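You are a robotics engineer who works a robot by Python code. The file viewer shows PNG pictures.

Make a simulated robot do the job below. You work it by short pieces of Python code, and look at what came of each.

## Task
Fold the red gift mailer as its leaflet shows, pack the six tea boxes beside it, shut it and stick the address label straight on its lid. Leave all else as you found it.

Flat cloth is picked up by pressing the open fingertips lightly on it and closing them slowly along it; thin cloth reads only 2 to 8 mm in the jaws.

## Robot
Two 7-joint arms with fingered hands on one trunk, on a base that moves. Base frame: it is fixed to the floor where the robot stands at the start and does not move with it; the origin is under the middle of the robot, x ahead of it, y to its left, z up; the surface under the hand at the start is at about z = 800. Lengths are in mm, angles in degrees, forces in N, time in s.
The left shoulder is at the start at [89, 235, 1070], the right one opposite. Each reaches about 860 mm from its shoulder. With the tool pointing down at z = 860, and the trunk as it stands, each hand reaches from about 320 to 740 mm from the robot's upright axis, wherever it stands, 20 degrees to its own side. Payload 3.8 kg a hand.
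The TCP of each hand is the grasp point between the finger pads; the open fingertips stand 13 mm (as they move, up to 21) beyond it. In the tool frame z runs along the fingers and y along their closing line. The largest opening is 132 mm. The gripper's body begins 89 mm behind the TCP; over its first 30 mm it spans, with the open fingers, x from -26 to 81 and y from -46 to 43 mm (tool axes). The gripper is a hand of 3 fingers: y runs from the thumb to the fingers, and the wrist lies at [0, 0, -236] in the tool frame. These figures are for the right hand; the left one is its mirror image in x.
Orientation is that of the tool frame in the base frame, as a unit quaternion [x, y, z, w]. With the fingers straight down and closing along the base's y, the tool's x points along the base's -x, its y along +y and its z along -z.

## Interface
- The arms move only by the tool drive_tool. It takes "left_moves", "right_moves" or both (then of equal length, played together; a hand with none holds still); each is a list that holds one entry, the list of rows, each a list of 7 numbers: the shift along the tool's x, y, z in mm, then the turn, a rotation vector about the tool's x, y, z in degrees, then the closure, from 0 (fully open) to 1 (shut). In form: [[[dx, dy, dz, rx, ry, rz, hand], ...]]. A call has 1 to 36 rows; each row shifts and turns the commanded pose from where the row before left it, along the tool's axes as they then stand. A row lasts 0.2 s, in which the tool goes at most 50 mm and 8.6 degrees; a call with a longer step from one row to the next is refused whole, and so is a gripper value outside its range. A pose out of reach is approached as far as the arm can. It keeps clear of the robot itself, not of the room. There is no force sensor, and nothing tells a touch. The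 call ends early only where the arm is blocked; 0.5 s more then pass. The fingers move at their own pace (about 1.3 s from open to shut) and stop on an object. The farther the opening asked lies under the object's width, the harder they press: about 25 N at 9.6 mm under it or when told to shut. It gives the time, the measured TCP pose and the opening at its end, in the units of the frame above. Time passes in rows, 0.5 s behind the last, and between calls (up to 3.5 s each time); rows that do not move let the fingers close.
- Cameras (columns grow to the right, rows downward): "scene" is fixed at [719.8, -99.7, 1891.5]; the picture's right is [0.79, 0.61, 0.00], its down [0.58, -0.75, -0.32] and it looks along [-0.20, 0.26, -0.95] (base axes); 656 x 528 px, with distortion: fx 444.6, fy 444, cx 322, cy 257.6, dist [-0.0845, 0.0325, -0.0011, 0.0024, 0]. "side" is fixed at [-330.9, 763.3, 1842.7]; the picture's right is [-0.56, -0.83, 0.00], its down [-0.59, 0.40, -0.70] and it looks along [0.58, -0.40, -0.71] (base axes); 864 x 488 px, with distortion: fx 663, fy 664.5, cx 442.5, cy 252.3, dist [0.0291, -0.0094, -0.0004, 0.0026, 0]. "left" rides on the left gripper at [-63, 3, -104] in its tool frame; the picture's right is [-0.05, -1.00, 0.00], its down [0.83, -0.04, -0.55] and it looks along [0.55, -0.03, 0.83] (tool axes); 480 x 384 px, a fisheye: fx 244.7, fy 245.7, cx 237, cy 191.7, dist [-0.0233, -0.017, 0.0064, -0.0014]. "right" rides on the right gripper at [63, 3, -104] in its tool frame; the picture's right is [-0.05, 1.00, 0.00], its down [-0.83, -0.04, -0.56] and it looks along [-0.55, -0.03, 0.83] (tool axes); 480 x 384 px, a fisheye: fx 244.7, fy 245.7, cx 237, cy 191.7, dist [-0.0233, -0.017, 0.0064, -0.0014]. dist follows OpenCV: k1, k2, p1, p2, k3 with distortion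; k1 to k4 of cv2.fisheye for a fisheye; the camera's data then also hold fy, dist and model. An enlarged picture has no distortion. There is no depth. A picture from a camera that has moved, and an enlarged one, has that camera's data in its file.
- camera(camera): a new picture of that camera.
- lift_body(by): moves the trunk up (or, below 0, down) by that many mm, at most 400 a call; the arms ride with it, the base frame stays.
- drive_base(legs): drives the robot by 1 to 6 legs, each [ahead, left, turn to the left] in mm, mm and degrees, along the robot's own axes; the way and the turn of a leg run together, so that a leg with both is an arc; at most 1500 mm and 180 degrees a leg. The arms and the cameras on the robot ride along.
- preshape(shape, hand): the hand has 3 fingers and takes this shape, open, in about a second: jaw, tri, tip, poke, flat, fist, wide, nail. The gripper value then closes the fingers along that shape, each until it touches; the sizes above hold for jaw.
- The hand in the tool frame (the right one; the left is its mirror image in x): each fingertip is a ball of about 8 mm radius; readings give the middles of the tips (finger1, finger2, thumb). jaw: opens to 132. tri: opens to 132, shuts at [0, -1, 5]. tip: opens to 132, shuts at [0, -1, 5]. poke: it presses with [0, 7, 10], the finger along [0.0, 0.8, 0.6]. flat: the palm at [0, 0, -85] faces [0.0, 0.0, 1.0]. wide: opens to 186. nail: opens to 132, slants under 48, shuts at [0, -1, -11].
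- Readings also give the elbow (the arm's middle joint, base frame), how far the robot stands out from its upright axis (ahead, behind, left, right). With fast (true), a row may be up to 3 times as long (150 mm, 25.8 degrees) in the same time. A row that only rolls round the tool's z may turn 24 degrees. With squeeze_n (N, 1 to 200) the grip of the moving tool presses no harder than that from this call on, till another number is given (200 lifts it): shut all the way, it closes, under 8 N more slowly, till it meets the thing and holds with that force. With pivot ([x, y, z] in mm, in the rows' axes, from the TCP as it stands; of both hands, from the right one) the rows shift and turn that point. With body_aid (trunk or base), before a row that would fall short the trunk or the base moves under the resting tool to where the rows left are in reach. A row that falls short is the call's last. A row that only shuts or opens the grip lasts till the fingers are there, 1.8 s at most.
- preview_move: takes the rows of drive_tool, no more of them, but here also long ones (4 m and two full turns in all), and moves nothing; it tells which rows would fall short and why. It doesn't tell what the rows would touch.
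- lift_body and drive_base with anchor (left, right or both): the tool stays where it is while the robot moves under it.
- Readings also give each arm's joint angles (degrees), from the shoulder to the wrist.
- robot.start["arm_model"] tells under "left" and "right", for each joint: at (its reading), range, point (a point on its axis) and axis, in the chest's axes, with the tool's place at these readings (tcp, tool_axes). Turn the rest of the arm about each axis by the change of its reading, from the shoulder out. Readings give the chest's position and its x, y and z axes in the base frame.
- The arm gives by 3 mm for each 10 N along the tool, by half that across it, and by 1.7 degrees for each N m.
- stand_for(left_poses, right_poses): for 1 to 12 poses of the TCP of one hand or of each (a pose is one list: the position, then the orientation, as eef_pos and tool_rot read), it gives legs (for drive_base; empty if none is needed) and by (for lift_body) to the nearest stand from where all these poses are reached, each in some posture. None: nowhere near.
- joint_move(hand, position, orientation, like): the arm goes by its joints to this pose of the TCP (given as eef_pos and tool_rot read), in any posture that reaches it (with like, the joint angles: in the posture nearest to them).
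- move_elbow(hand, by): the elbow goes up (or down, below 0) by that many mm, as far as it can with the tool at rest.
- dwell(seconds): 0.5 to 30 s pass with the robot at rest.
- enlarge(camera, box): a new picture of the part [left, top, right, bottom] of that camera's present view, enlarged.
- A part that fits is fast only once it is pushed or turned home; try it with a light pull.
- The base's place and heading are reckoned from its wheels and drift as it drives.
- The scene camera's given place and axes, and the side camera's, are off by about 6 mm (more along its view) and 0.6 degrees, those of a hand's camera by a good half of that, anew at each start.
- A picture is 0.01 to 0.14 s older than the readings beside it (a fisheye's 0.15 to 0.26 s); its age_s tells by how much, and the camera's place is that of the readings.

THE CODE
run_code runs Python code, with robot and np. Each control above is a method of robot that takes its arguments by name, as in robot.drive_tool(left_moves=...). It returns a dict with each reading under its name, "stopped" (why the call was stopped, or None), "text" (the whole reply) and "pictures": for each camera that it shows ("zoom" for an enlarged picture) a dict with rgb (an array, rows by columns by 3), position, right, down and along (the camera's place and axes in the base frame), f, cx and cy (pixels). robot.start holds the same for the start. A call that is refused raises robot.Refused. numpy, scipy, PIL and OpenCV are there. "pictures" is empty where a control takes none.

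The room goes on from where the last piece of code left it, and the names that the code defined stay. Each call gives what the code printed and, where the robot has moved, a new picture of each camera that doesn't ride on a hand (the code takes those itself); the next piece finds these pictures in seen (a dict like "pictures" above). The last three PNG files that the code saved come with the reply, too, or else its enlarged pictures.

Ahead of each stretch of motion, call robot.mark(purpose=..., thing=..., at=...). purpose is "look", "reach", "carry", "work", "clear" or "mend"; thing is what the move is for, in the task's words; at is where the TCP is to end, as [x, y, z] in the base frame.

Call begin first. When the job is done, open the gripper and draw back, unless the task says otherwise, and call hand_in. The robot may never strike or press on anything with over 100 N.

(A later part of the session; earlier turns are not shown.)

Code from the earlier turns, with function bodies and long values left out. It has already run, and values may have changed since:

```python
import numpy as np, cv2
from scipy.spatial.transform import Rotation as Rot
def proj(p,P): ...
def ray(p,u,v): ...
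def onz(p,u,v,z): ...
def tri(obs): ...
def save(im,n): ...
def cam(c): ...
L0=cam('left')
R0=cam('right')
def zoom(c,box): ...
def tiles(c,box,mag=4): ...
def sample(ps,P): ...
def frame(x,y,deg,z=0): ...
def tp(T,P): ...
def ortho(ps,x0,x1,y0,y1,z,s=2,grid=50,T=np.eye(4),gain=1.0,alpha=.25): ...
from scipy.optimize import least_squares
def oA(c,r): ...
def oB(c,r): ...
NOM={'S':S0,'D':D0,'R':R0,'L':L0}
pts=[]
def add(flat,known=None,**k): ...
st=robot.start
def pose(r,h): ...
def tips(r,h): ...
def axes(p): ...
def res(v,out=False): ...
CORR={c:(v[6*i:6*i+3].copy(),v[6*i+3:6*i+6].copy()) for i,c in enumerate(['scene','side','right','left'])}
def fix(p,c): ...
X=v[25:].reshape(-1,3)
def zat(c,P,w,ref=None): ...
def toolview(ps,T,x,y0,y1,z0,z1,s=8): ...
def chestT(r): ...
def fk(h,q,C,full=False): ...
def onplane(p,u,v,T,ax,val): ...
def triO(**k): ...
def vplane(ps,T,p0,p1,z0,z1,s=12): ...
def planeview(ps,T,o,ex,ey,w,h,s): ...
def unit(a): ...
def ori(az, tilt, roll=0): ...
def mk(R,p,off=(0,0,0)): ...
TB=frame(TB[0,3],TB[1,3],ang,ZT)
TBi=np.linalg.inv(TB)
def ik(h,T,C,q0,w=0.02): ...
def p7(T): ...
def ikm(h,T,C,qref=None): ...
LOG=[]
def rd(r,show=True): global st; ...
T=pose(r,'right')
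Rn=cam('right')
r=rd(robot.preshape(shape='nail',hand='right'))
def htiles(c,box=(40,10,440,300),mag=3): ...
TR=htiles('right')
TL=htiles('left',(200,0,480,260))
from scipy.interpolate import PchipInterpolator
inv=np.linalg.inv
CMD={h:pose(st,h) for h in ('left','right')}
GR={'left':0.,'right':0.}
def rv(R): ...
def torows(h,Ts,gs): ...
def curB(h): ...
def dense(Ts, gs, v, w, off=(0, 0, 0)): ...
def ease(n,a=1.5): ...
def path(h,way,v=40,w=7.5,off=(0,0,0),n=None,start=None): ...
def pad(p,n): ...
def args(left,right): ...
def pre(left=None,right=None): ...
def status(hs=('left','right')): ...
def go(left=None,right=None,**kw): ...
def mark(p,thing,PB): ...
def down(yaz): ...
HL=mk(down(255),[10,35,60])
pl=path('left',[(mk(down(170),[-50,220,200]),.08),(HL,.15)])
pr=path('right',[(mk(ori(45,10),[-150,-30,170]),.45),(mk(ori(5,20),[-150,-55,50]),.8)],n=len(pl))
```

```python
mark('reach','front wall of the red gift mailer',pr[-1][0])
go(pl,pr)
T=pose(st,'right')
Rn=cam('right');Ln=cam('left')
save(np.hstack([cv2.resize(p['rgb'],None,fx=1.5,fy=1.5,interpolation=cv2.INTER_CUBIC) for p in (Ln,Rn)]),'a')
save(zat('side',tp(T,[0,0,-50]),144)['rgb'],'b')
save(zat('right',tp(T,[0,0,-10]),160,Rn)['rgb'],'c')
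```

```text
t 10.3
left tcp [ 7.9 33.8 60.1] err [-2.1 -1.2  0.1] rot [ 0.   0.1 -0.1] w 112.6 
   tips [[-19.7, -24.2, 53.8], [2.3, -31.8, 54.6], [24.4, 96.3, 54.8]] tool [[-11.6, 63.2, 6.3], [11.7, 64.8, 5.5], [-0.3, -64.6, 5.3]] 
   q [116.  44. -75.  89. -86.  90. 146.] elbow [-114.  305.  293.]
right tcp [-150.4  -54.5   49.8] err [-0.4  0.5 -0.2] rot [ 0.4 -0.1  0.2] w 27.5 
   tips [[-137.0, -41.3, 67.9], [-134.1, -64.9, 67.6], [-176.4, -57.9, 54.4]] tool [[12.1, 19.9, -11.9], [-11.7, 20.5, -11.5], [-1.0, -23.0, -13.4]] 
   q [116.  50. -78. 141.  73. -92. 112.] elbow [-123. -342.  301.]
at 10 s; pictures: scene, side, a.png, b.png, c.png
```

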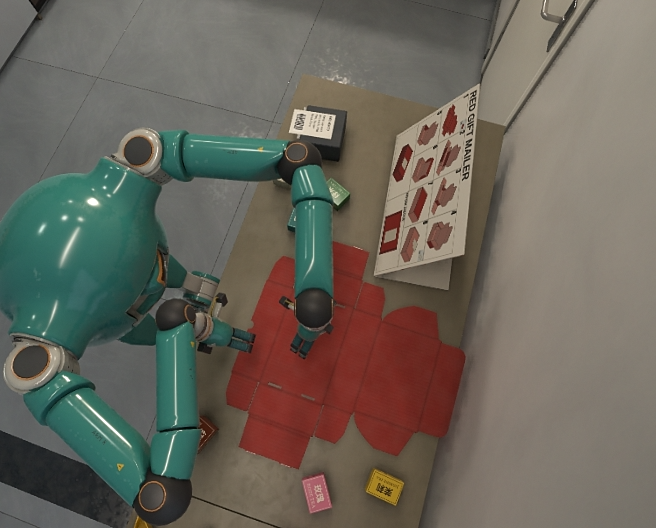

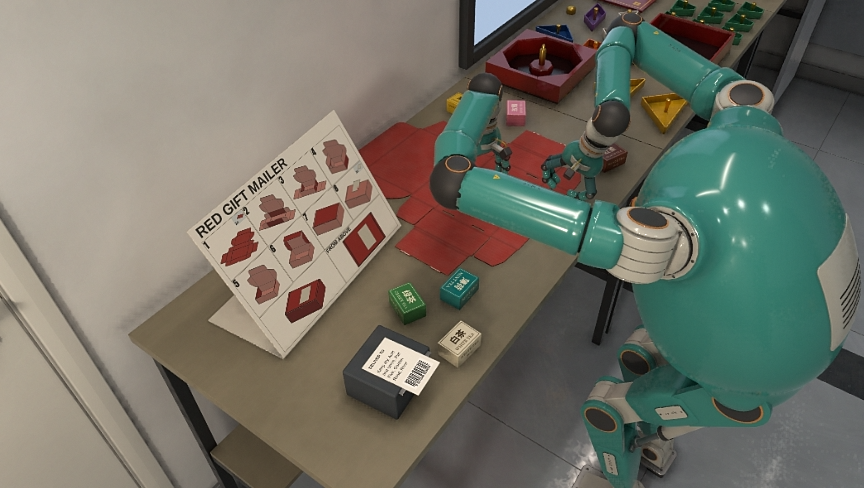

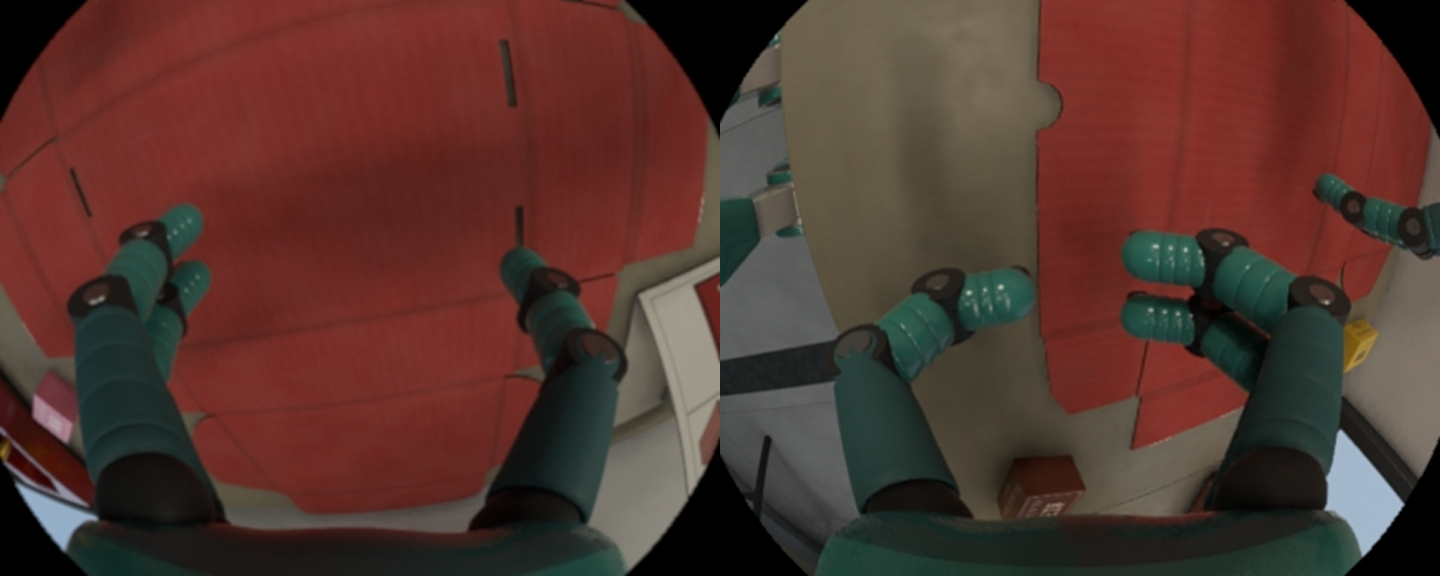

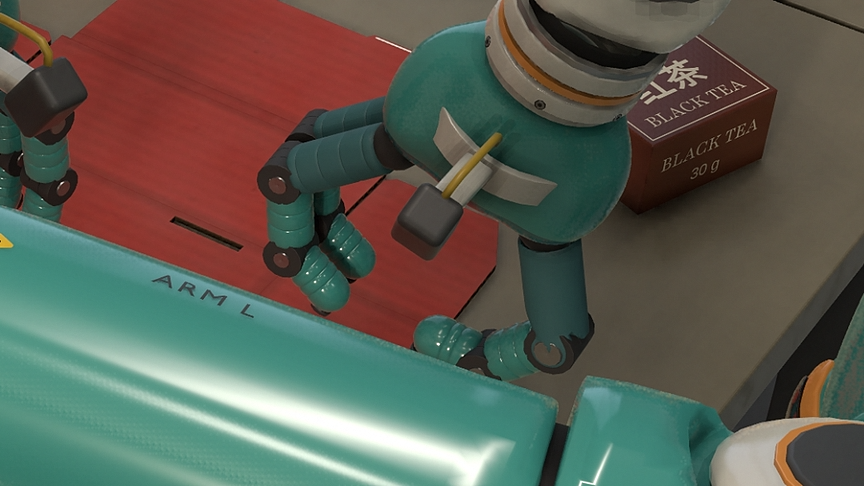

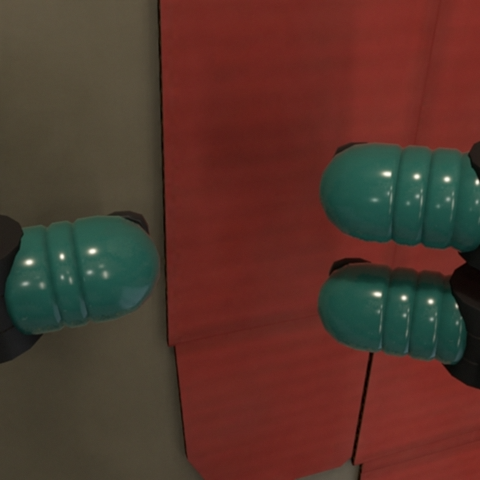

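```python
T=pose(st,'right');Rf=fix(Rn,'right')
for n,(u,w,x) in dict(thdip=(937,284,9.5),thpip=(858,348,11),f1dip=(1222,241,21.5),f1pip=(1322,295,23)).items(): print(n,onplane(Rf,(u-720)/1.5-.2,w/1.5-.2,T,0,x),onplane(Rn,(u-720)/1.5-.2,w/1.5-.2,T,0,x))
zb=zat('side',tp(T,[0,0,-50]),144)
for n,(u,w,x) in dict(thpip=(548,353,11),f1dip=(283,261,21.5),f1pip=(277,185,23),f1nail=(318,313,12),f1tip=(330,293,12),thtip=(437,335,0)).items(): print(n,onplane(zb,u,w,T,0,x))
def drawpts(p,P,r=8,col=(255,255,0),im=None):
    im=p['rgb'].copy() if im is None else im
    for x in np.atleast_2d(P):
        uv=proj(p,x);rr=r*p['f']/((x-p['position'])@p['along']);cv2.circle(im,(int(round(uv[0]*8)),int(round(uv[1]*8))),int(rr*8),col,1,cv2.LINE_AA,3)
    return im
zc=zat('right',tp(T,[0,0,-10]),160,Rn)
save(np.hstack([drawpts(zc,tips(st,'right')),drawpts(zc['raw'],tips(st,'right'))]),'a')
TR=htiles('right',(80,0,440,330));TL=htiles('left',(30,0,450,330))
save(ortho(TR,-200,120,-220,200,2.2,3,grid=20,T=TB,gain=1.4,alpha=.15),'b')
save(ortho(TL,-140,180,-220,220,2.2,3,grid=20,T=TB,gain=1.4,alpha=.15),'c')
```

```text
thdip [  9.5 -43.2 -22.1] [  9.5 -42.  -15.5]
thpip [ 11.  -56.3 -53.2] [ 11.  -54.9 -46.5]
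f1dip [ 21.5  40.8 -25.6] [ 21.5  41.3 -19. ]
f1pip [ 23.   56.4 -55.2] [ 23.   56.7 -48.5]
thpip [ 11.  -58.3 -49.2]
f1dip [ 21.5  41.3 -19.8]
f1pip [ 23.   58.6 -50.2]
f1nail [12.  19.8  0.2]
f1tip [ 12.   20.3 -11.6]
thtip [  0.  -21.5 -14.7]
at 10 s; pictures: a.png, b.png, c.png
```

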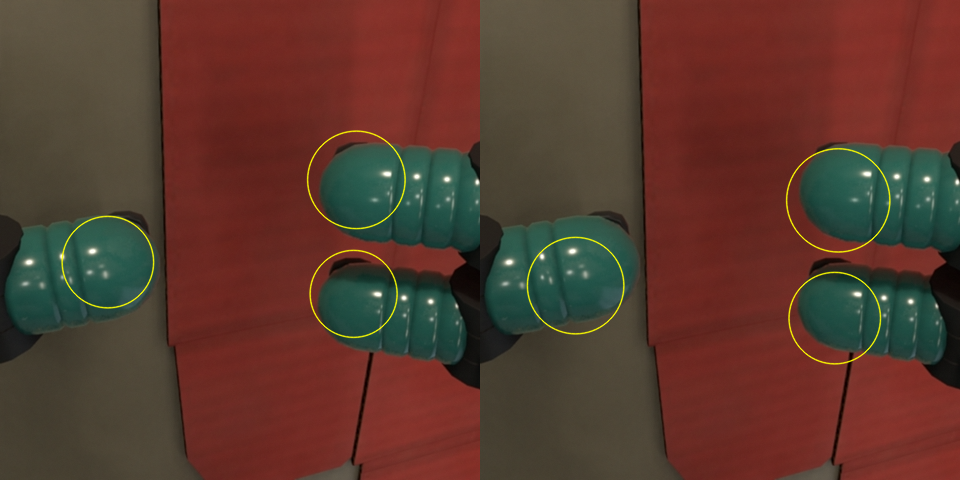

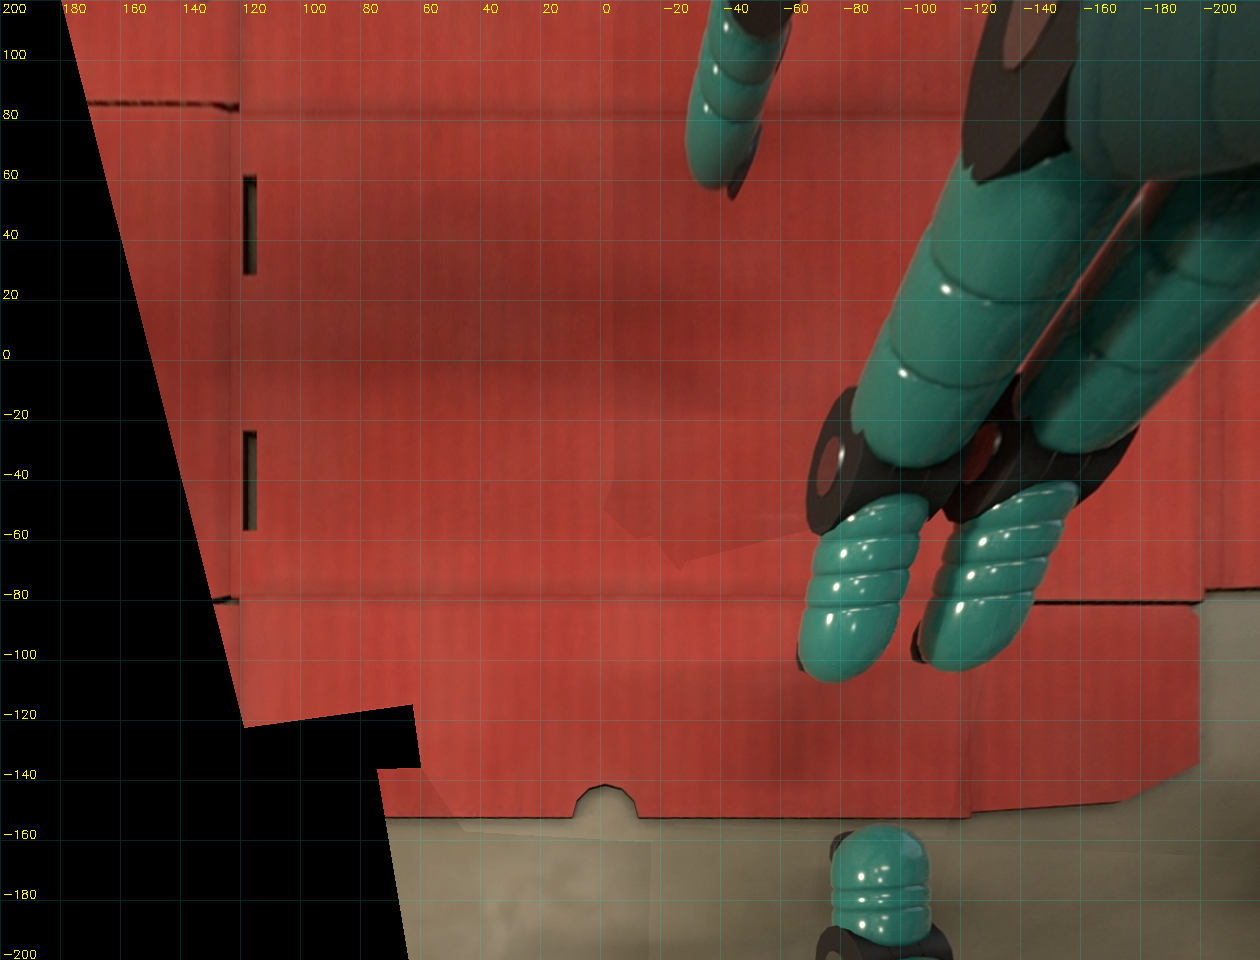

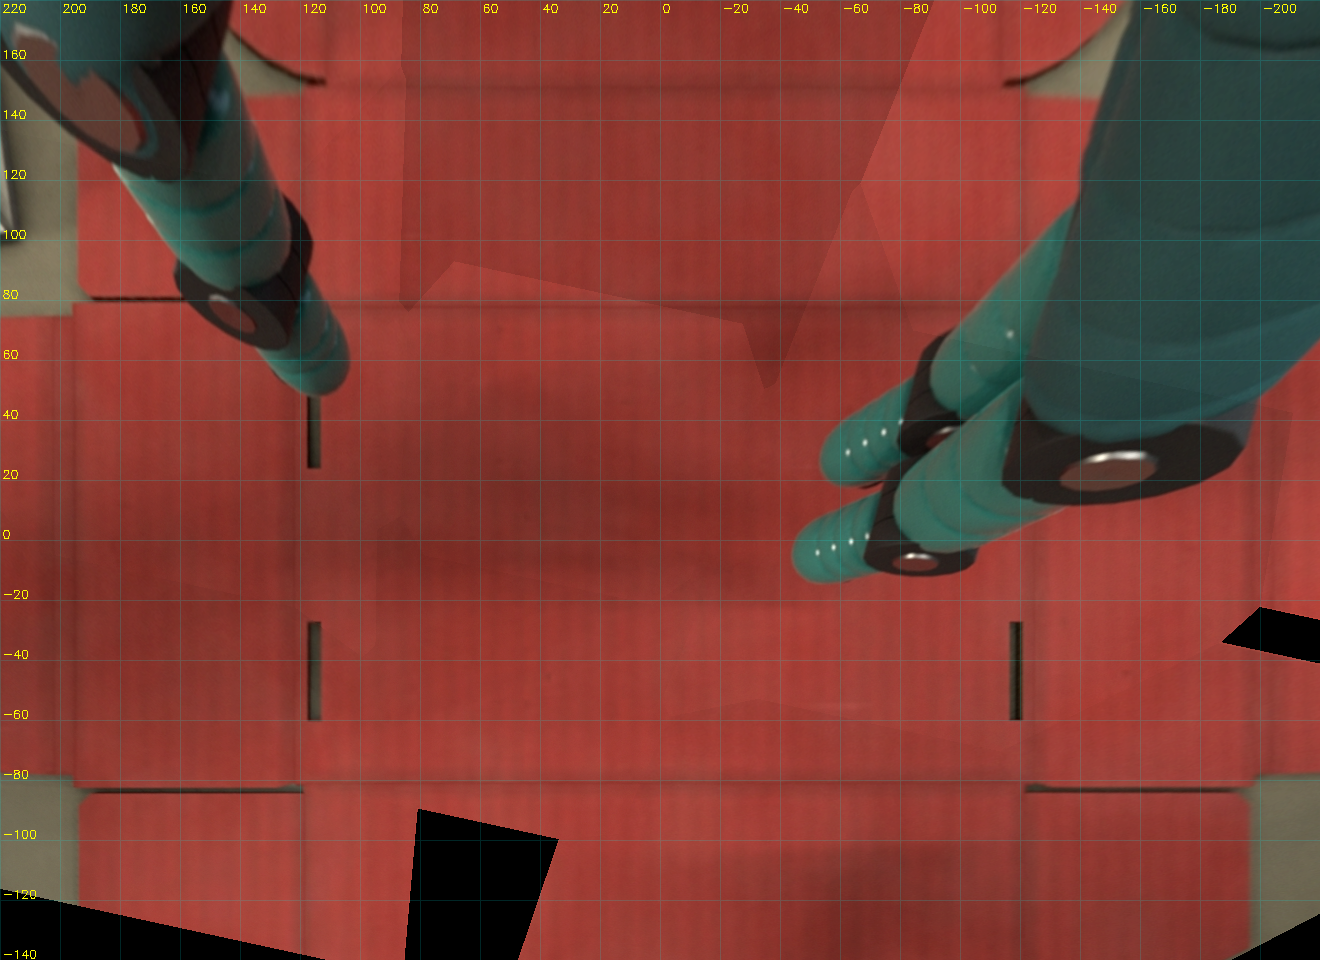

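```python
tl=tips(st,'left');Tl=pose(st,'left')
zc=zat('right',tl[1],60,Rn)
a=planeview(zc,Tl,[tp(inv(Tl),tl[1])[0],45,-25],[0,1,0],[0,0,1],45,50,16).copy()
a=np.clip(a*1.5,0,255).astype(np.uint8)
b=cv2.resize(np.clip(zc['rgb']*1.5,0,255).astype(np.uint8),(800,800),interpolation=cv2.INTER_CUBIC)
save(np.hstack([a,b]),'a')
print(tp(inv(Tl),zc['position']))
zl1=zat('left',tl[2],110,Ln);zl2=zat('left',tl[:2].mean(0),110,Ln)
save(np.hstack([drawpts(zl1,tl[2]),drawpts(zl2,tl[:2])]),'b')
print(zl1['f'],zl2['f'])
```

```text
[-186.1   78.   -95.9]
775.4 759.8
at 10 s; pictures: a.png, b.png
```

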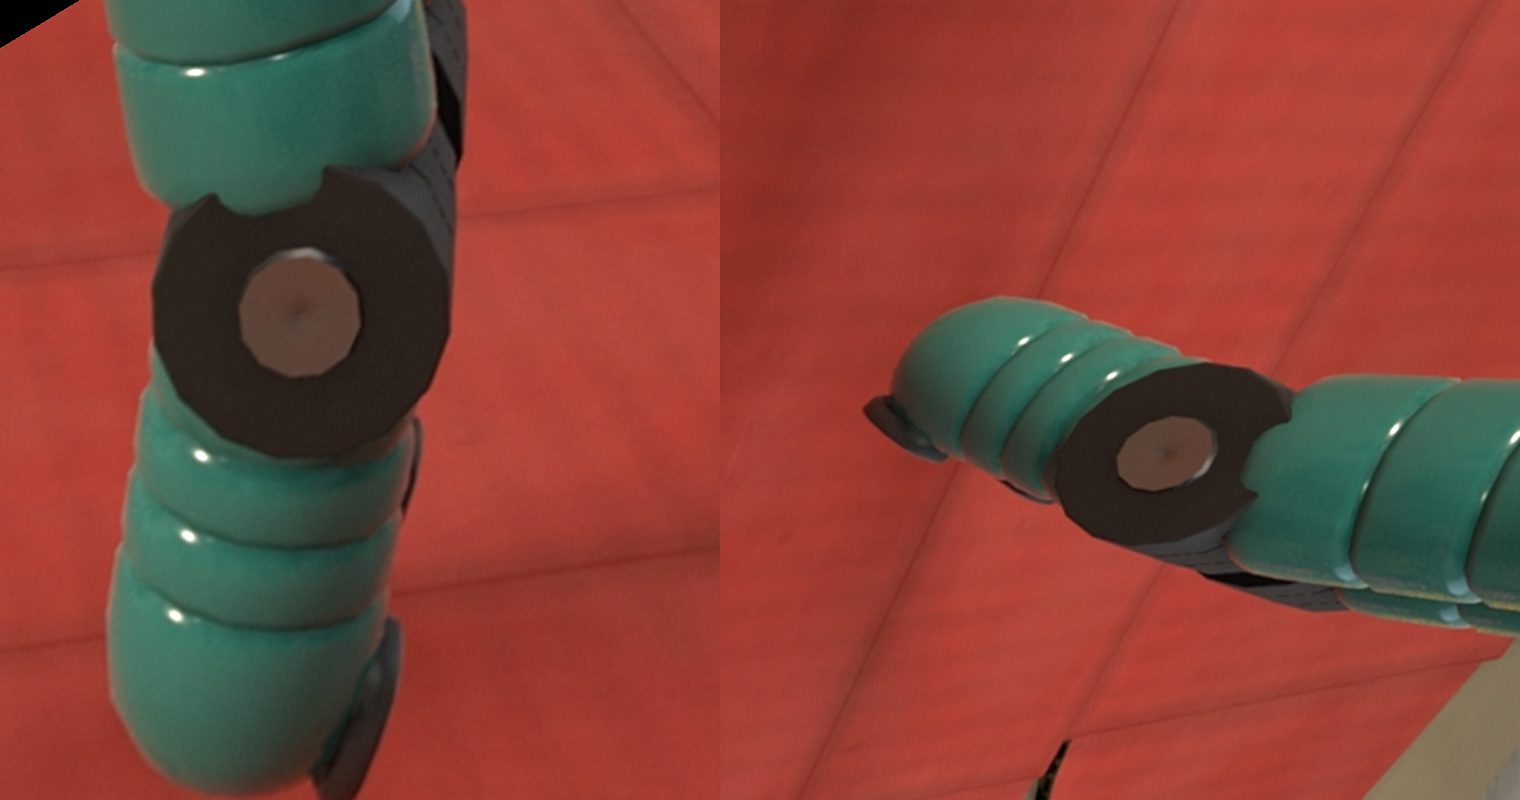

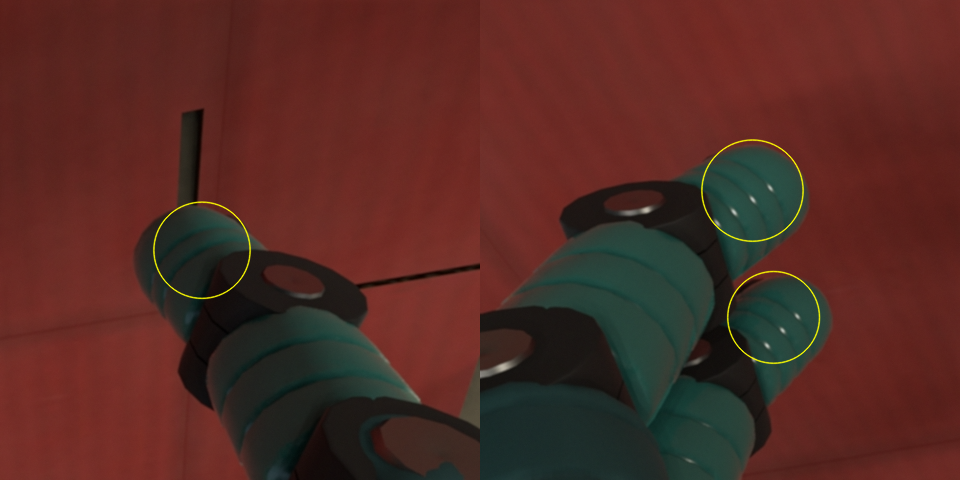

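```python
OBS=[]  # (point id, cam name, raw position, raw axes, dir in cam axes, stand index, sigma mm)
def obs(pid,c,raw,d,stand,sig=.6): OBS.append((pid,c,np.array(raw['position']),axes(raw),unit(d),stand,sig))
KN={};FL=set()
for i,(flat,known,k) in enumerate(pts):
    if flat: FL.add(i)
    if known is not None: KN[i]=(known,0,1.5)
    for n,P in k.items(): obs(i,{'S':'scene','D':'side','R':'right','L':'left'}[n],NOM[n],axes(NOM[n]).T@(P-NOM[n]['position']),0)
def addortho(F,stand,x1,y1,s,z,d,sig=.6):
    for pid,(c,r) in d.items():
        P=tp(TB,[x1-(r+.5)/s,y1-(c+.5)/s,z]);obs(pid,F['cam'],F['raw'],axes(F).T@(P-F['position']),stand,sig)
def fakepic(c,rr):
    T=pose(rr,c);T0=pose(LOG0,c);N={'left':L0,'right':R0}[c];D=T@inv(T0)
    p=dict(N);p['position']=tp(D,N['position']);p['right'],p['down'],p['along']=(D[:3,:3]@axes(N)).T;return p
LOG0=robot.start;r2=LOG[2]
addortho(fix(fakepic('right',r2),'right'),1,400,320,2,2.2,{13:(407,713),14:(407,881),15:(878,714),16:(878,882),7:(999,240),8:(871,181),9:(290,239),3:(92,946),6:(1194,947),0:(883,1104),1:(401,1104)},.8)
addortho(fix(fakepic('left',r2),'left'),1,150,650,2,2.2,{4:(756,151),3:(754,445),13:(1071,216),14:(1070,383),22:(550,801),23:(396,793)},.8)
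addortho(fix(Rn,'right'),1,120,200,3,2.2,{13:(250,225),14:(250,481),0:(971,818),12:(1199,763)})
addortho(fix(Ln,'left'),1,180,220,3,2.2,{14:(314,671),16:(1016,671)})
def addtip(p,uv,P,stand,sig=.7):
    pid=max([o[0] for o in OBS])+1;KN[pid]=(np.array(P),stand,sig)
    obs(pid,p['cam'],p['raw'],[(uv[0]-p['cx'])/p['f'],(uv[1]-p['cy'])/p['f'],1],stand,.3)
T=pose(st,'right');zc=zat('right',tp(T,[0,0,-10]),160,Rn);trr=tips(st,'right')
for uv,P in zip([(368,192),(362,306),(107,268)],trr): addtip(zc,uv,P,1)
addtip(zl1,(184,256),tl[2],1);addtip(zl2,(277,196),tl[0],1);addtip(zl2,(305,323),tl[1],1)
zb=zat('side',tp(T,[0,0,-50]),144);addtip(zb,(330,293),trr[0],1,1);addtip(zb,(437,335),trr[2],1,1)
CN=['scene','side','right','left']
def runBA(x0=None):
    ids=sorted({o[0] for o in OBS});ix={p:i for i,p in enumerate(ids)};ns=max(o[5] for o in OBS)
    def drift(v,s):
        if s==0: return np.eye(4)
        d=v[25+3*(s-1):28+3*(s-1)];return frame(500+d[0],d[1],d[2])@frame(-500,0,0)
    def res(v):
        r=[];X=v[25+3*ns:].reshape(-1,3);Rc={}
        for i,c in enumerate(CN):
            hand=i>1;r+=list(v[6*i:6*i+3]/(np.array([4,4,6])*(.6 if hand else 1)))+list(v[6*i+3:6*i+6]/(.3 if hand else .5));Rc[c]=Rot.from_rotvec(v[6*i+3:6*i+6],degrees=True).as_matrix()
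        for s in range(1,ns+1): r+=list(v[25+3*(s-1):28+3*(s-1)]/[4,4,.5])
        Ds=[drift(v,s) for s in range(ns+1)]
        for p in ids:
            if p in FL: r.append((X[ix[p],2]-v[24])/.5)
            if p in KN: r+=list((X[ix[p]]-tp(Ds[KN[p][1]],KN[p][0]))/KN[p][2])
        for p,c,pos,Ax,d,s,sig in OBS:
            i=CN.index(c);o=pos+Ax@v[6*i:6*i+3];R=Ax@Rc[c]
            if i>1: o=tp(Ds[s],o);R=Ds[s][:3,:3]@R
            e=R.T@(X[ix[p]]-o);r+=list((e-d*np.linalg.norm(e))/sig)
        return np.array(r)
    X0=[KN[p][0] if p in KN else XP.get(p) for p in ids]
    v0=np.concatenate([np.concatenate([np.r_[CORR[c]] for c in CN]),[804.4],np.zeros(3*ns)]+X0)
    sol=least_squares(res,v0,loss='soft_l1');v=sol.x
    print(np.array2string(v[:24].reshape(4,6),precision=2),'z',v[24],'drift',np.array2string(v[25:25+3*ns],precision=2),np.sqrt(np.mean(sol.fun**2)),np.abs(sol.fun).max(),'sz',np.sqrt(np.diag(inv(sol.jac.T@sol.jac)))[24])
    return v,dict(zip(ids,v[25+3*ns:].reshape(-1,3))),drift(v,ns)
XP=dict(enumerate(X))
v2,XP2,DR=runBA()
c=np.mean([XP2[i] for i in (13,14,15,16)],0);d=XP2[13]+XP2[14]-XP2[15]-XP2[16];print(c,np.degrees(np.arctan2(d[1],d[0]))-90,np.linalg.norm(d)/2,tp(inv(DR),c))
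```

```text
[[ 8.29 -1.32  1.16 -1.03 -0.03  0.4 ]
 [ 1.67 -3.8   4.02 -0.06 -0.35  0.14]
 [-1.48  1.42 -5.4  -0.29 -0.1   0.18]
 [-0.05  0.45 -2.23 -0.48 -0.2   0.08]] z 804.5820308530849 drift [-0.97  1.86  0.03] 0.5256155923215404 3.3004034197052947 sz 1.0146641959000182
[616.  -14.3 804.8] 18.893291196828287 233.44721427112296 [616.9 -16.2 804.8]
at 10 s; pictures: 140_zoom.png, 141_zoom.png
```

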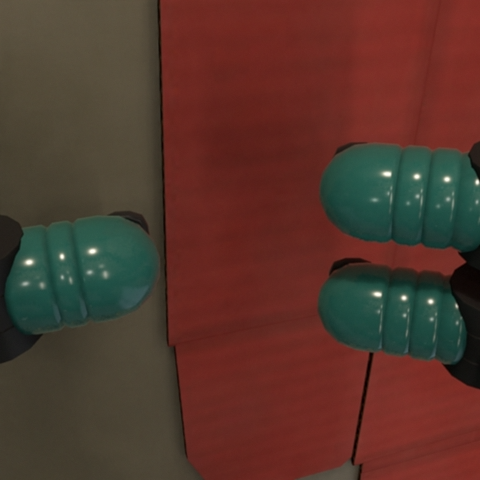

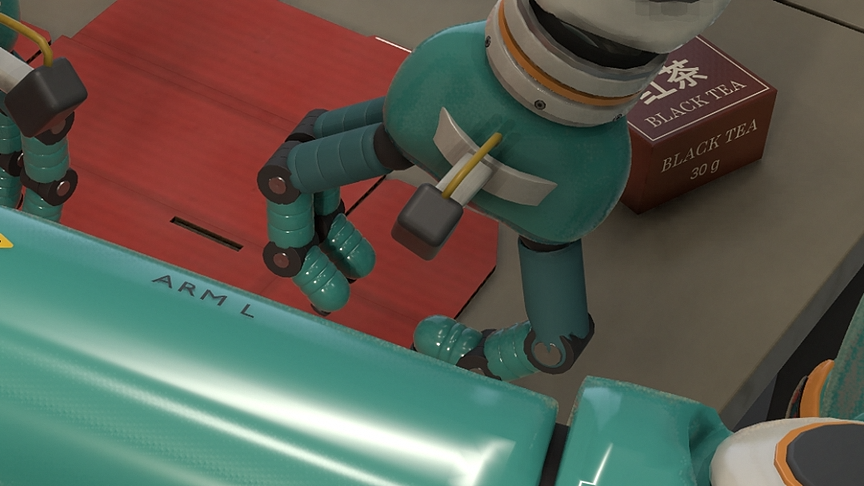

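```python
CORR={c:(v2[6*i:6*i+3].copy(),v2[6*i+3:6*i+6].copy()) for i,c in enumerate(CN)}
W2O=inv(DR)
def fix(p,c):
    p=p.get('raw',p)
    dp,dr=CORR[c];Rn_=axes(p);R2=Rn_@Rot.from_rotvec(dr,degrees=True).as_matrix();o=p['position']+Rn_@dp
    if c in('scene','side'): o=tp(W2O,o);R2=W2O[:3,:3]@R2
    q=dict(p);q['position']=o;q['right'],q['down'],q['along']=R2.T;q['raw']=p;q['cam']=c;return q
ZT=802.4;TB=frame(616.9,-16.2,18.86,ZT);TBi=inv(TB)
def sync(h): CMD[h]=pose(st,h)
sync('left');sync('right')
HL=mk(down(255),[12,30,9])
pl=path('left',[mk(down(255),[12,30,22])],v=25)
pl+=path('left',[HL],v=6,start=pl[-1])
pr=path('right',[(mk(ori(0,12),[-138,-62,18]),.62)],v=15,w=4,n=len(pl))
mark('reach','front wall of the red gift mailer',pr[-1][0])
go(pl,pr)
T=pose(st,'right');Rn=cam('right');Rf=fix(Rn,'right')
save(cv2.resize(Rn['rgb'],None,fx=2,fy=2,interpolation=cv2.INTER_CUBIC),'a')
save(zat('side',tp(T,[0,0,-40]),144)['rgb'],'b')
```

```text
t 12.2
left tcp [13.9 29.7 13.2] err [ 1.9 -0.3  4.2] rot [-0.2 -0.4  0. ] w 111.1 
   tips [[-13.9, -28.9, 8.8], [9.3, -34.7, 8.3], [30.9, 93.3, 8.7]] tool [[-11.7, 63.8, 4.5], [12.2, 63.4, 5.1], [0.0, -65.8, 4.4]] 
   q [112.  42. -77.  88. -90.  86. 146.] elbow [-112.  298.  266.]
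right tcp [-139.1  -63.4   18. ] err [-1.1 -1.4  0. ] rot [-0.  -0.2 -0.1] w 49.3 
   tips [[-109.1, -51.6, 34.8], [-108.6, -75.9, 35.3], [-174.1, -63.3, 20.5]] tool [[11.9, 32.8, -10.1], [-12.4, 33.5, -10.5], [0.1, -33.7, -9.8]] 
   q [112.  51. -79. 134.  77. -88. 108.] elbow [-126. -355.  279.]
at 12 s; pictures: scene, side, a.png, b.png
```

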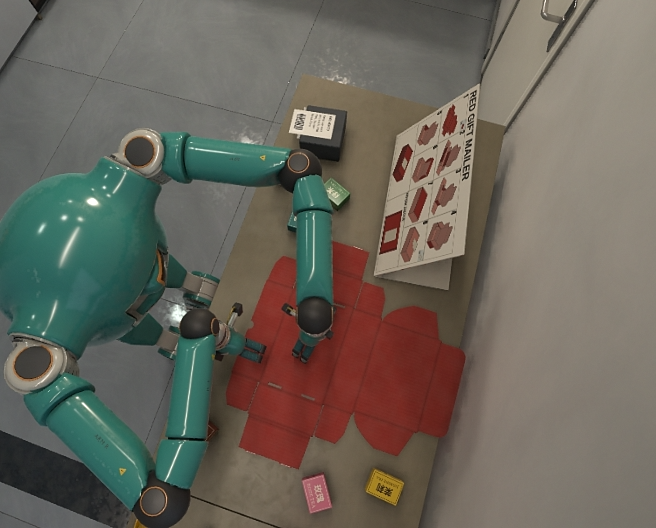

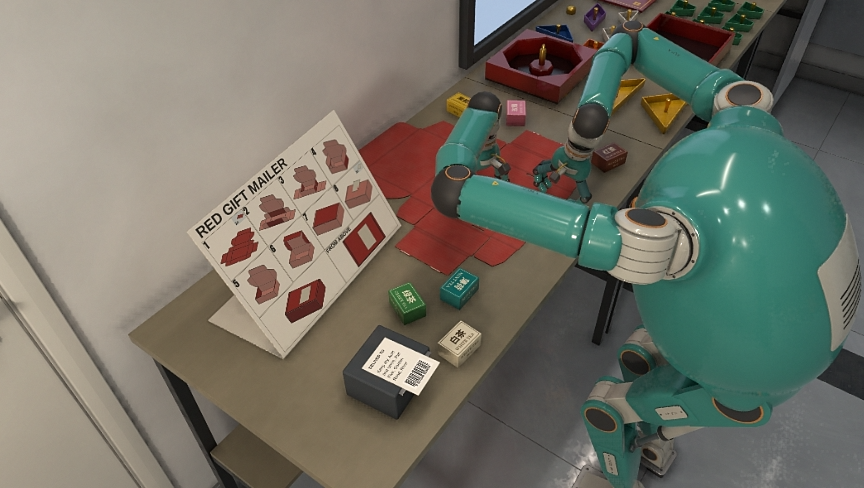

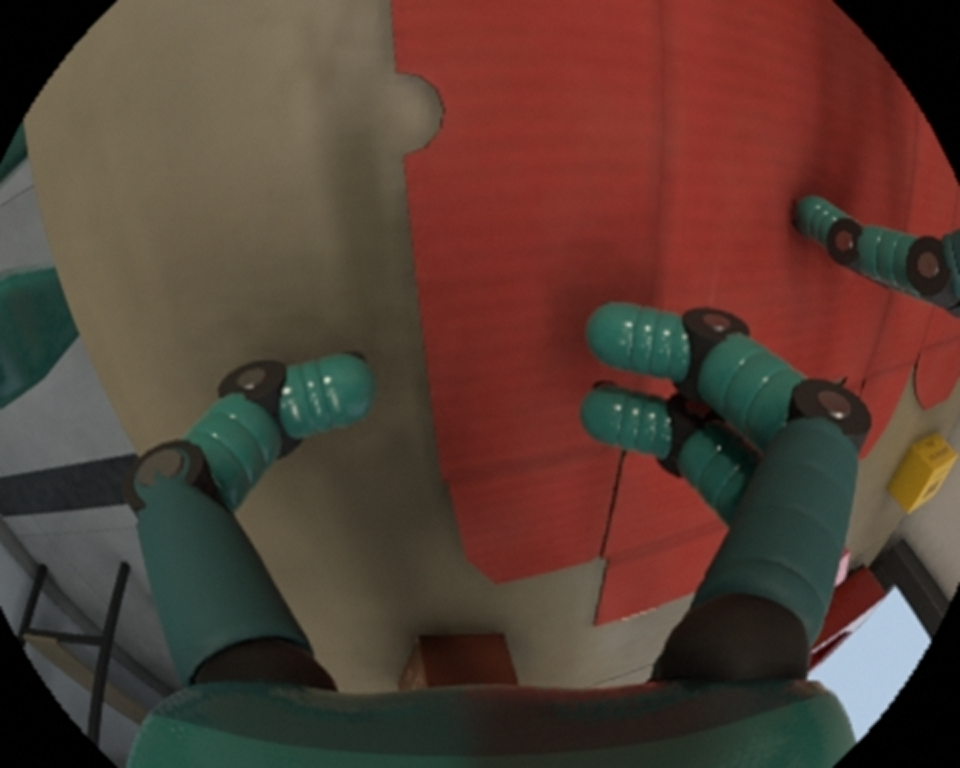

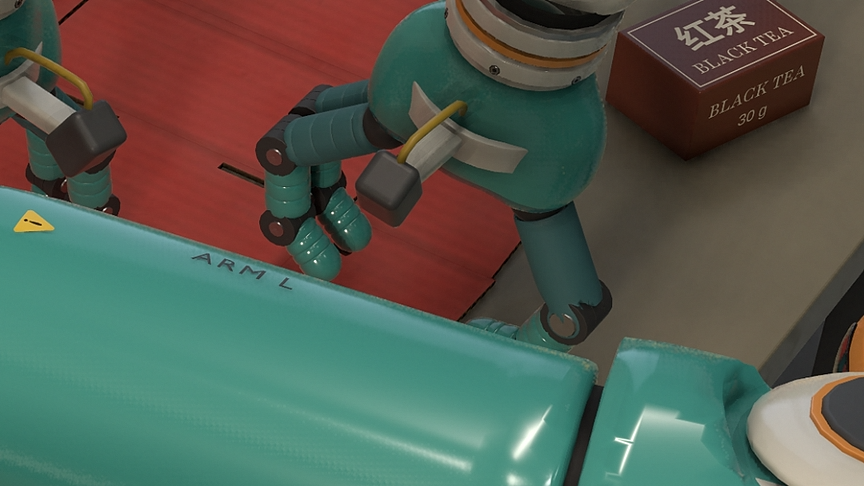

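```python
for n,(u,w,x) in dict(thdip=(251,380,9.5),thpip=(163,465,11),f1dip=(717,321,21.5),f1pip=(834,405,23),thtip=(340,391,0),f1tip=(621,338,12)).items(): print(n,onplane(Rf,u/2-.25,w/2-.25,T,0,x))
zb=zat('side',tp(T,[0,0,-40]),144)
for n,(u,w,x) in dict(thpip=(563,325,11),f1dip=(277,229,21.5),f1pip=(273,156,23),f1tip=(320,260,12)).items(): print(n,onplane(zb,u,w,T,0,x))
TR=htiles('right',(80,0,440,330))
save(ortho(TR,-200,-60,-160,40,1.5,6,grid=10,T=TB,gain=1.4,alpha=.15),'a')
```

```text
thdip [  9.5 -54.4 -21.1]
thpip [ 11.  -62.7 -52.9]
f1dip [ 21.5  52.1 -24.5]
f1pip [ 23.   61.7 -57.9]
thtip [  0.  -35.1 -13.4]
f1tip [ 12.   33.3 -14.2]
thpip [ 11.  -62.2 -52.1]
f1dip [ 21.5  51.9 -22.4]
f1pip [ 23.   63.7 -55.2]
f1tip [ 12.   34.  -11.6]
at 12 s; pictures: a.png
```

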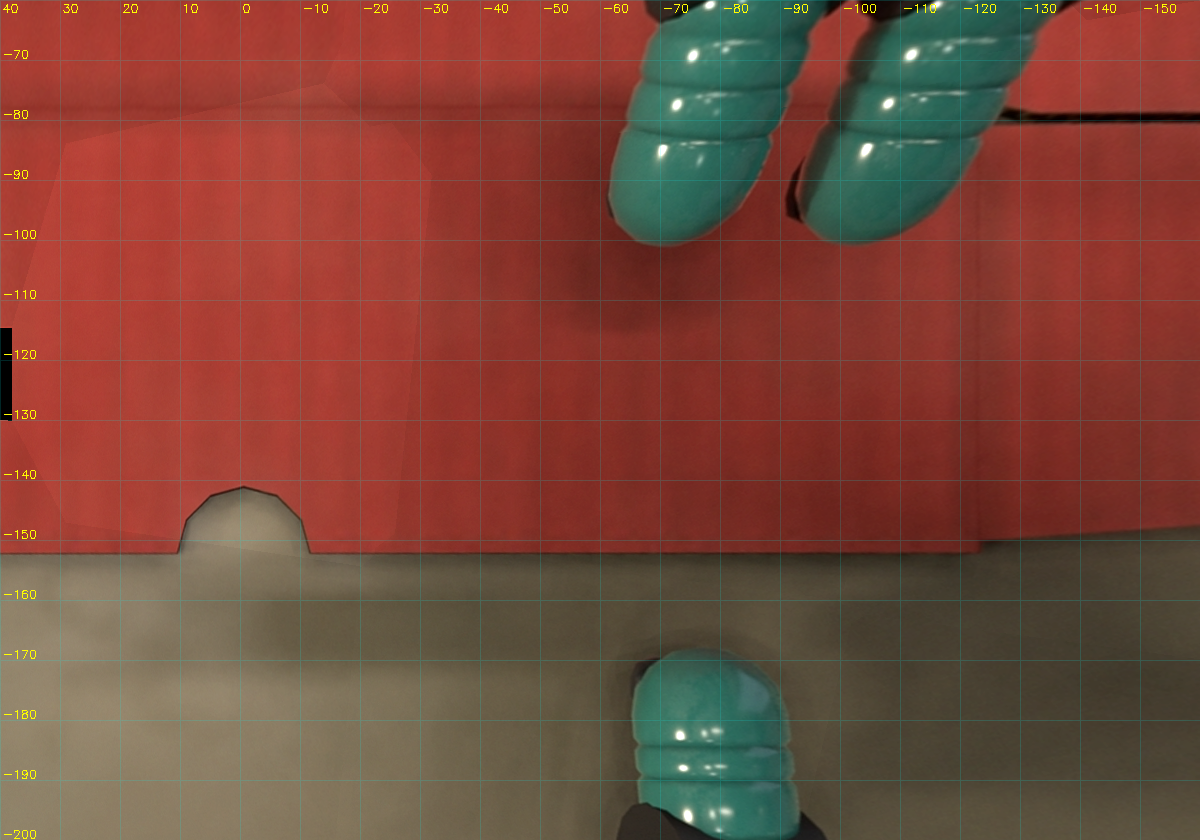

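```python
TH=np.array([0,-33.7,-10.])
Rs=ori(0,7)
pr=path('right',[mk(Rs,[-165,-63,12],TH),mk(Rs,[-163,-63,5.5],TH)],v=5,w=3,off=TH)
pl=path('left',[mk(down(255),[12,30,6])],v=3)
mark('work','front wall of the red gift mailer',mk(Rs,[-150,-63,6],TH))
go(pl,pr)
def look(c,PB,w=110,ref=None): return zat(c,tp(TB,PB),w,ref)
save(look('right',[-155,-63,3])['rgb'],'a')
```

```text
t 13.9
left tcp [14.  29.7 13.3] err [ 2.  -0.3  7.3] rot [-0.1 -0.2 -0.2] w 111.9 
   tips [[-14.0, -28.9, 8.8], [9.2, -34.7, 8.3], [31.3, 93.1, 8.9]] tool [[-11.7, 63.8, 4.5], [12.2, 63.4, 5.1], [0.0, -65.8, 4.4]] 
   q [112.  42. -77.  88. -90.  86. 145.] elbow [-112.  302.  269.]
right tcp [-128.9  -62.3    1.1] err [-0.6  0.7  1.4] rot [-0.2 -0.  -0. ] w 49.3 
   tips [[-97.6, -50.3, 15.1], [-97.0, -74.6, 15.7], [-163.6, -62.1, 6.7]] tool [[11.9, 32.8, -10.1], [-12.4, 33.5, -10.5], [0.1, -33.7, -9.8]] 
   q [109.  51. -80. 128.  79. -85. 102.] elbow [-127. -355.  268.]
at 14 s; pictures: scene, side, a.png
```

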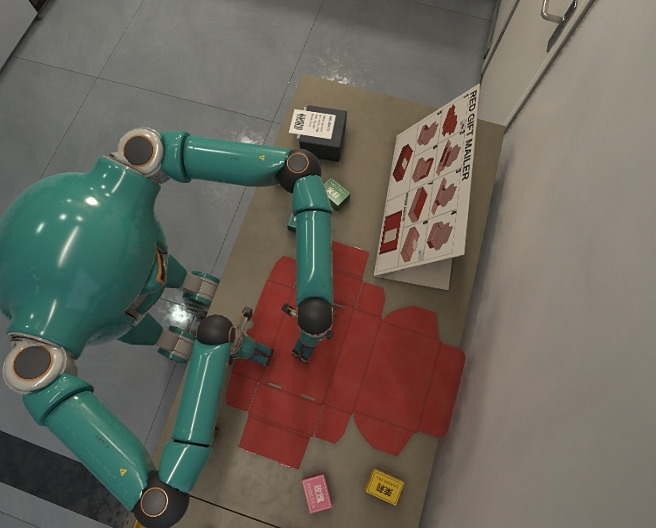

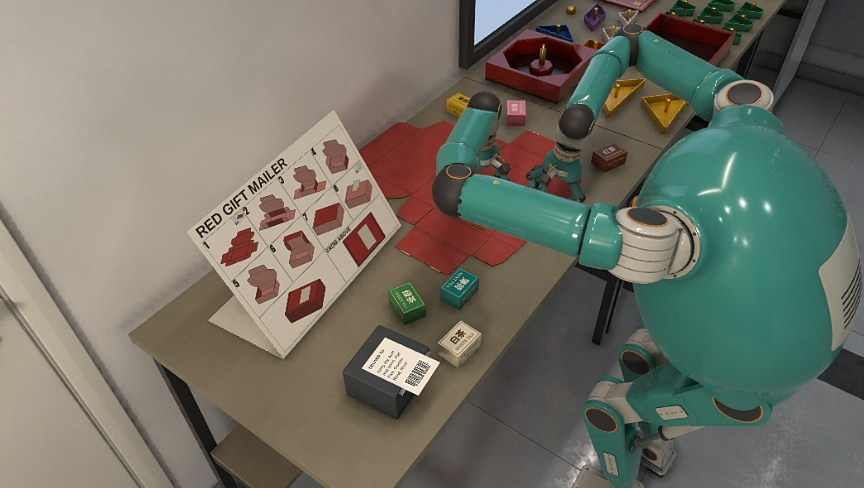

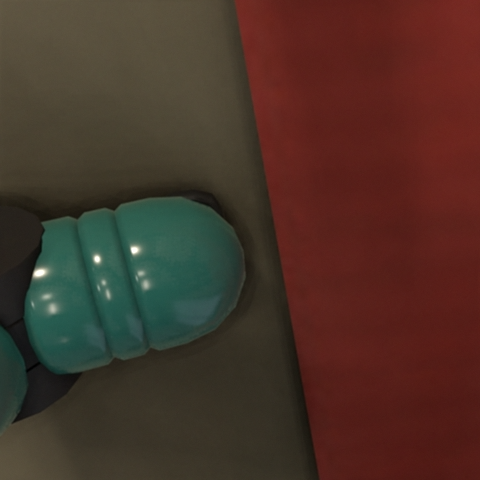

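```python
pr=path('right',[mk(Rs,[-151,-63,5.5],TH)],v=3,off=TH)
go(None,pr)
a=look('right',[-152,-63,3])['rgb'];b=look('right',[-150,0,3])['rgb']
save(np.hstack([a,b]),'a')
save(look('scene',[-130,-120,3],110)['rgb'],'b')
```

```text
t 15.6
left tcp [13.3 30.1 12.2] err [1.3 0.1 6.2] rot [-0.3 -0.2 -0.1] w 111.3 
   tips [[-14.9, -29.5, 7.4], [8.6, -34.3, 7.4], [30.4, 93.6, 7.5]] tool [[-11.7, 64.9, 5.0], [12.2, 63.4, 5.1], [0.0, -65.8, 4.4]] 
   q [112.  42. -77.  88. -90.  86. 145.] elbow [-112.  302.  268.]
right tcp [-119.8  -62.6    0.5] err [-3.4  0.4  0.8] rot [-0.2  0.2  0.1] w 50.1 
   tips [[-88.4, -50.7, 14.4], [-87.7, -75.0, 14.9], [-156.4, -63.2, 6.2]] tool [[11.9, 32.8, -10.1], [-12.4, 33.5, -10.5], [-0.5, -35.7, -10.0]] 
   q [109.  52. -80. 126.  80. -85. 100.] elbow [-129. -360.  270.]
at 16 s; pictures: scene, side, a.png, b.png
```

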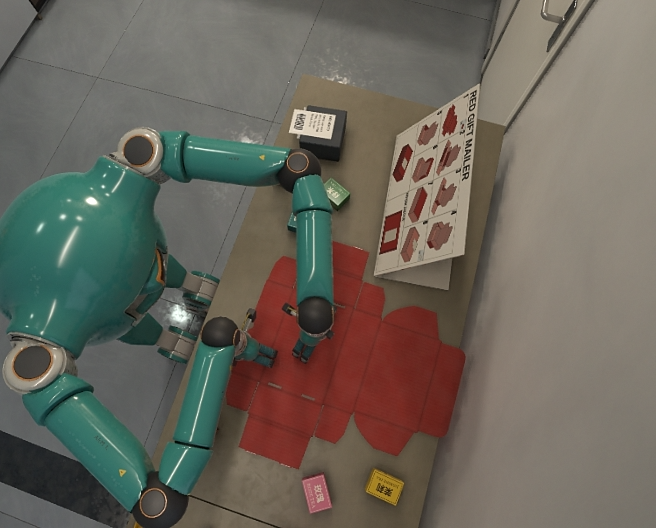

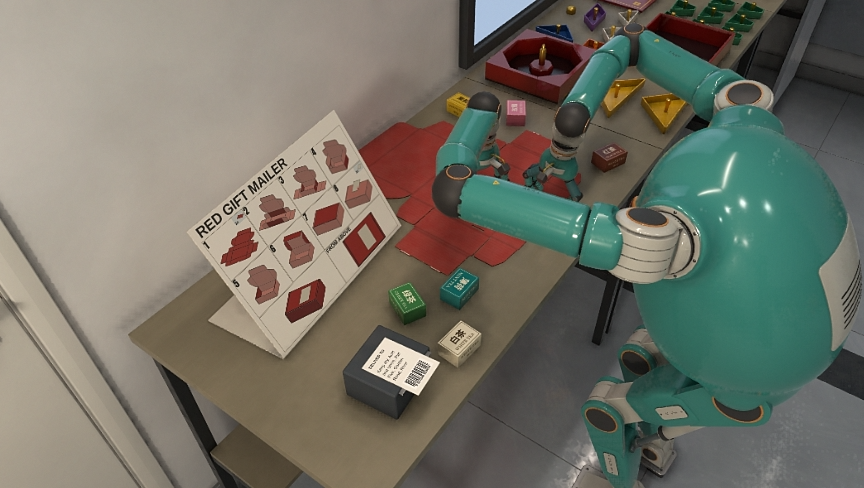

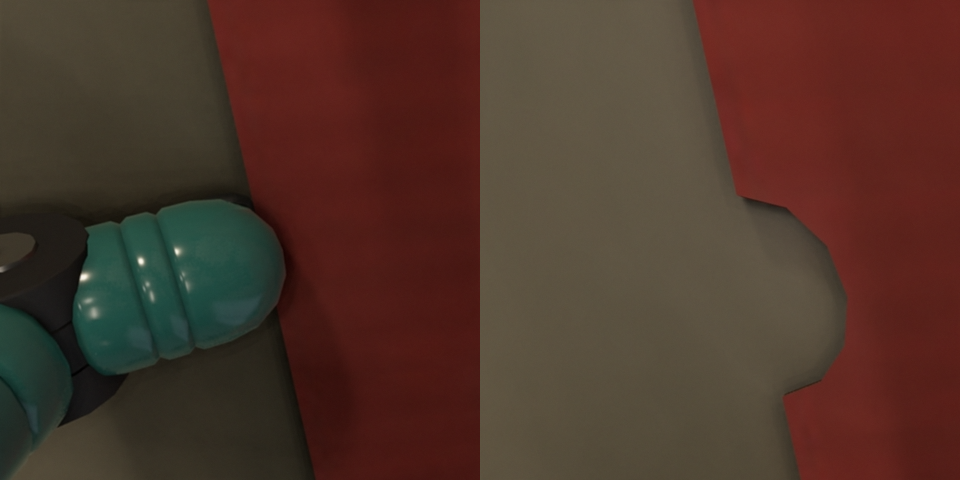

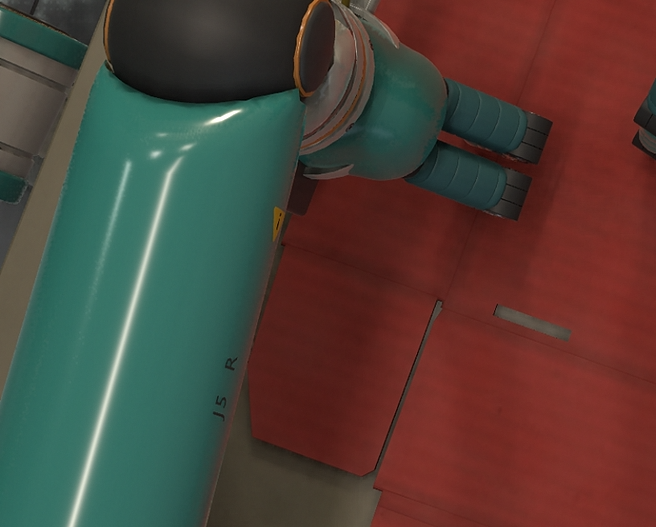

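```python
def arcF(th,r,v=-63,du=0,dz=0): t=np.radians(th);return [-80-r*np.cos(t)+du,v,r*np.sin(t)+dz]
# thumb centre kept at the same offset from the wall's edge
pr=[(mk(Rs,arcF(th,72,du=1.5,dz=5.5),TH),.62) for th in (1.5,4,7,11,15,19,22,24)]
mark('work','front wall of the red gift mailer',pr[-1][0])
go(None,pr)
Rn=cam('right');save(cv2.resize(Rn['rgb'],None,fx=2,fy=2,interpolation=cv2.INTER_CUBIC),'a')
save(look('side',[-120,-20,20],144)['rgb'],'b')
```

```text
t 17.7
left tcp [14.7 28.2 13.1] err [ 2.7 -1.8  7.1] rot [-0.3 -0.3  0.2] w 112.0 
   tips [[-13.2, -31.6, 8.3], [10.3, -36.3, 8.3], [31.3, 90.4, 8.8]] tool [[-11.7, 64.9, 5.0], [12.2, 63.4, 5.1], [0.1, -64.4, 4.0]] 
   q [112.  42. -77.  87. -90.  86. 145.] elbow [-115.  301.  271.]
right tcp [-110.1  -62.8   29.4] err [-0.5  0.2  0.4] rot [-0.3  0.1  0. ] w 49.2 
   tips [[-78.8, -50.8, 43.3], [-78.1, -75.1, 43.9], [-145.2, -62.6, 34.9]] tool [[11.9, 32.8, -10.1], [-12.4, 33.5, -10.5], [0.2, -34.2, -9.7]] 
   q [112.  53. -77. 125.  84. -87.  98.] elbow [-132. -361.  284.]
at 18 s; pictures: scene, side, a.png, b.png
```

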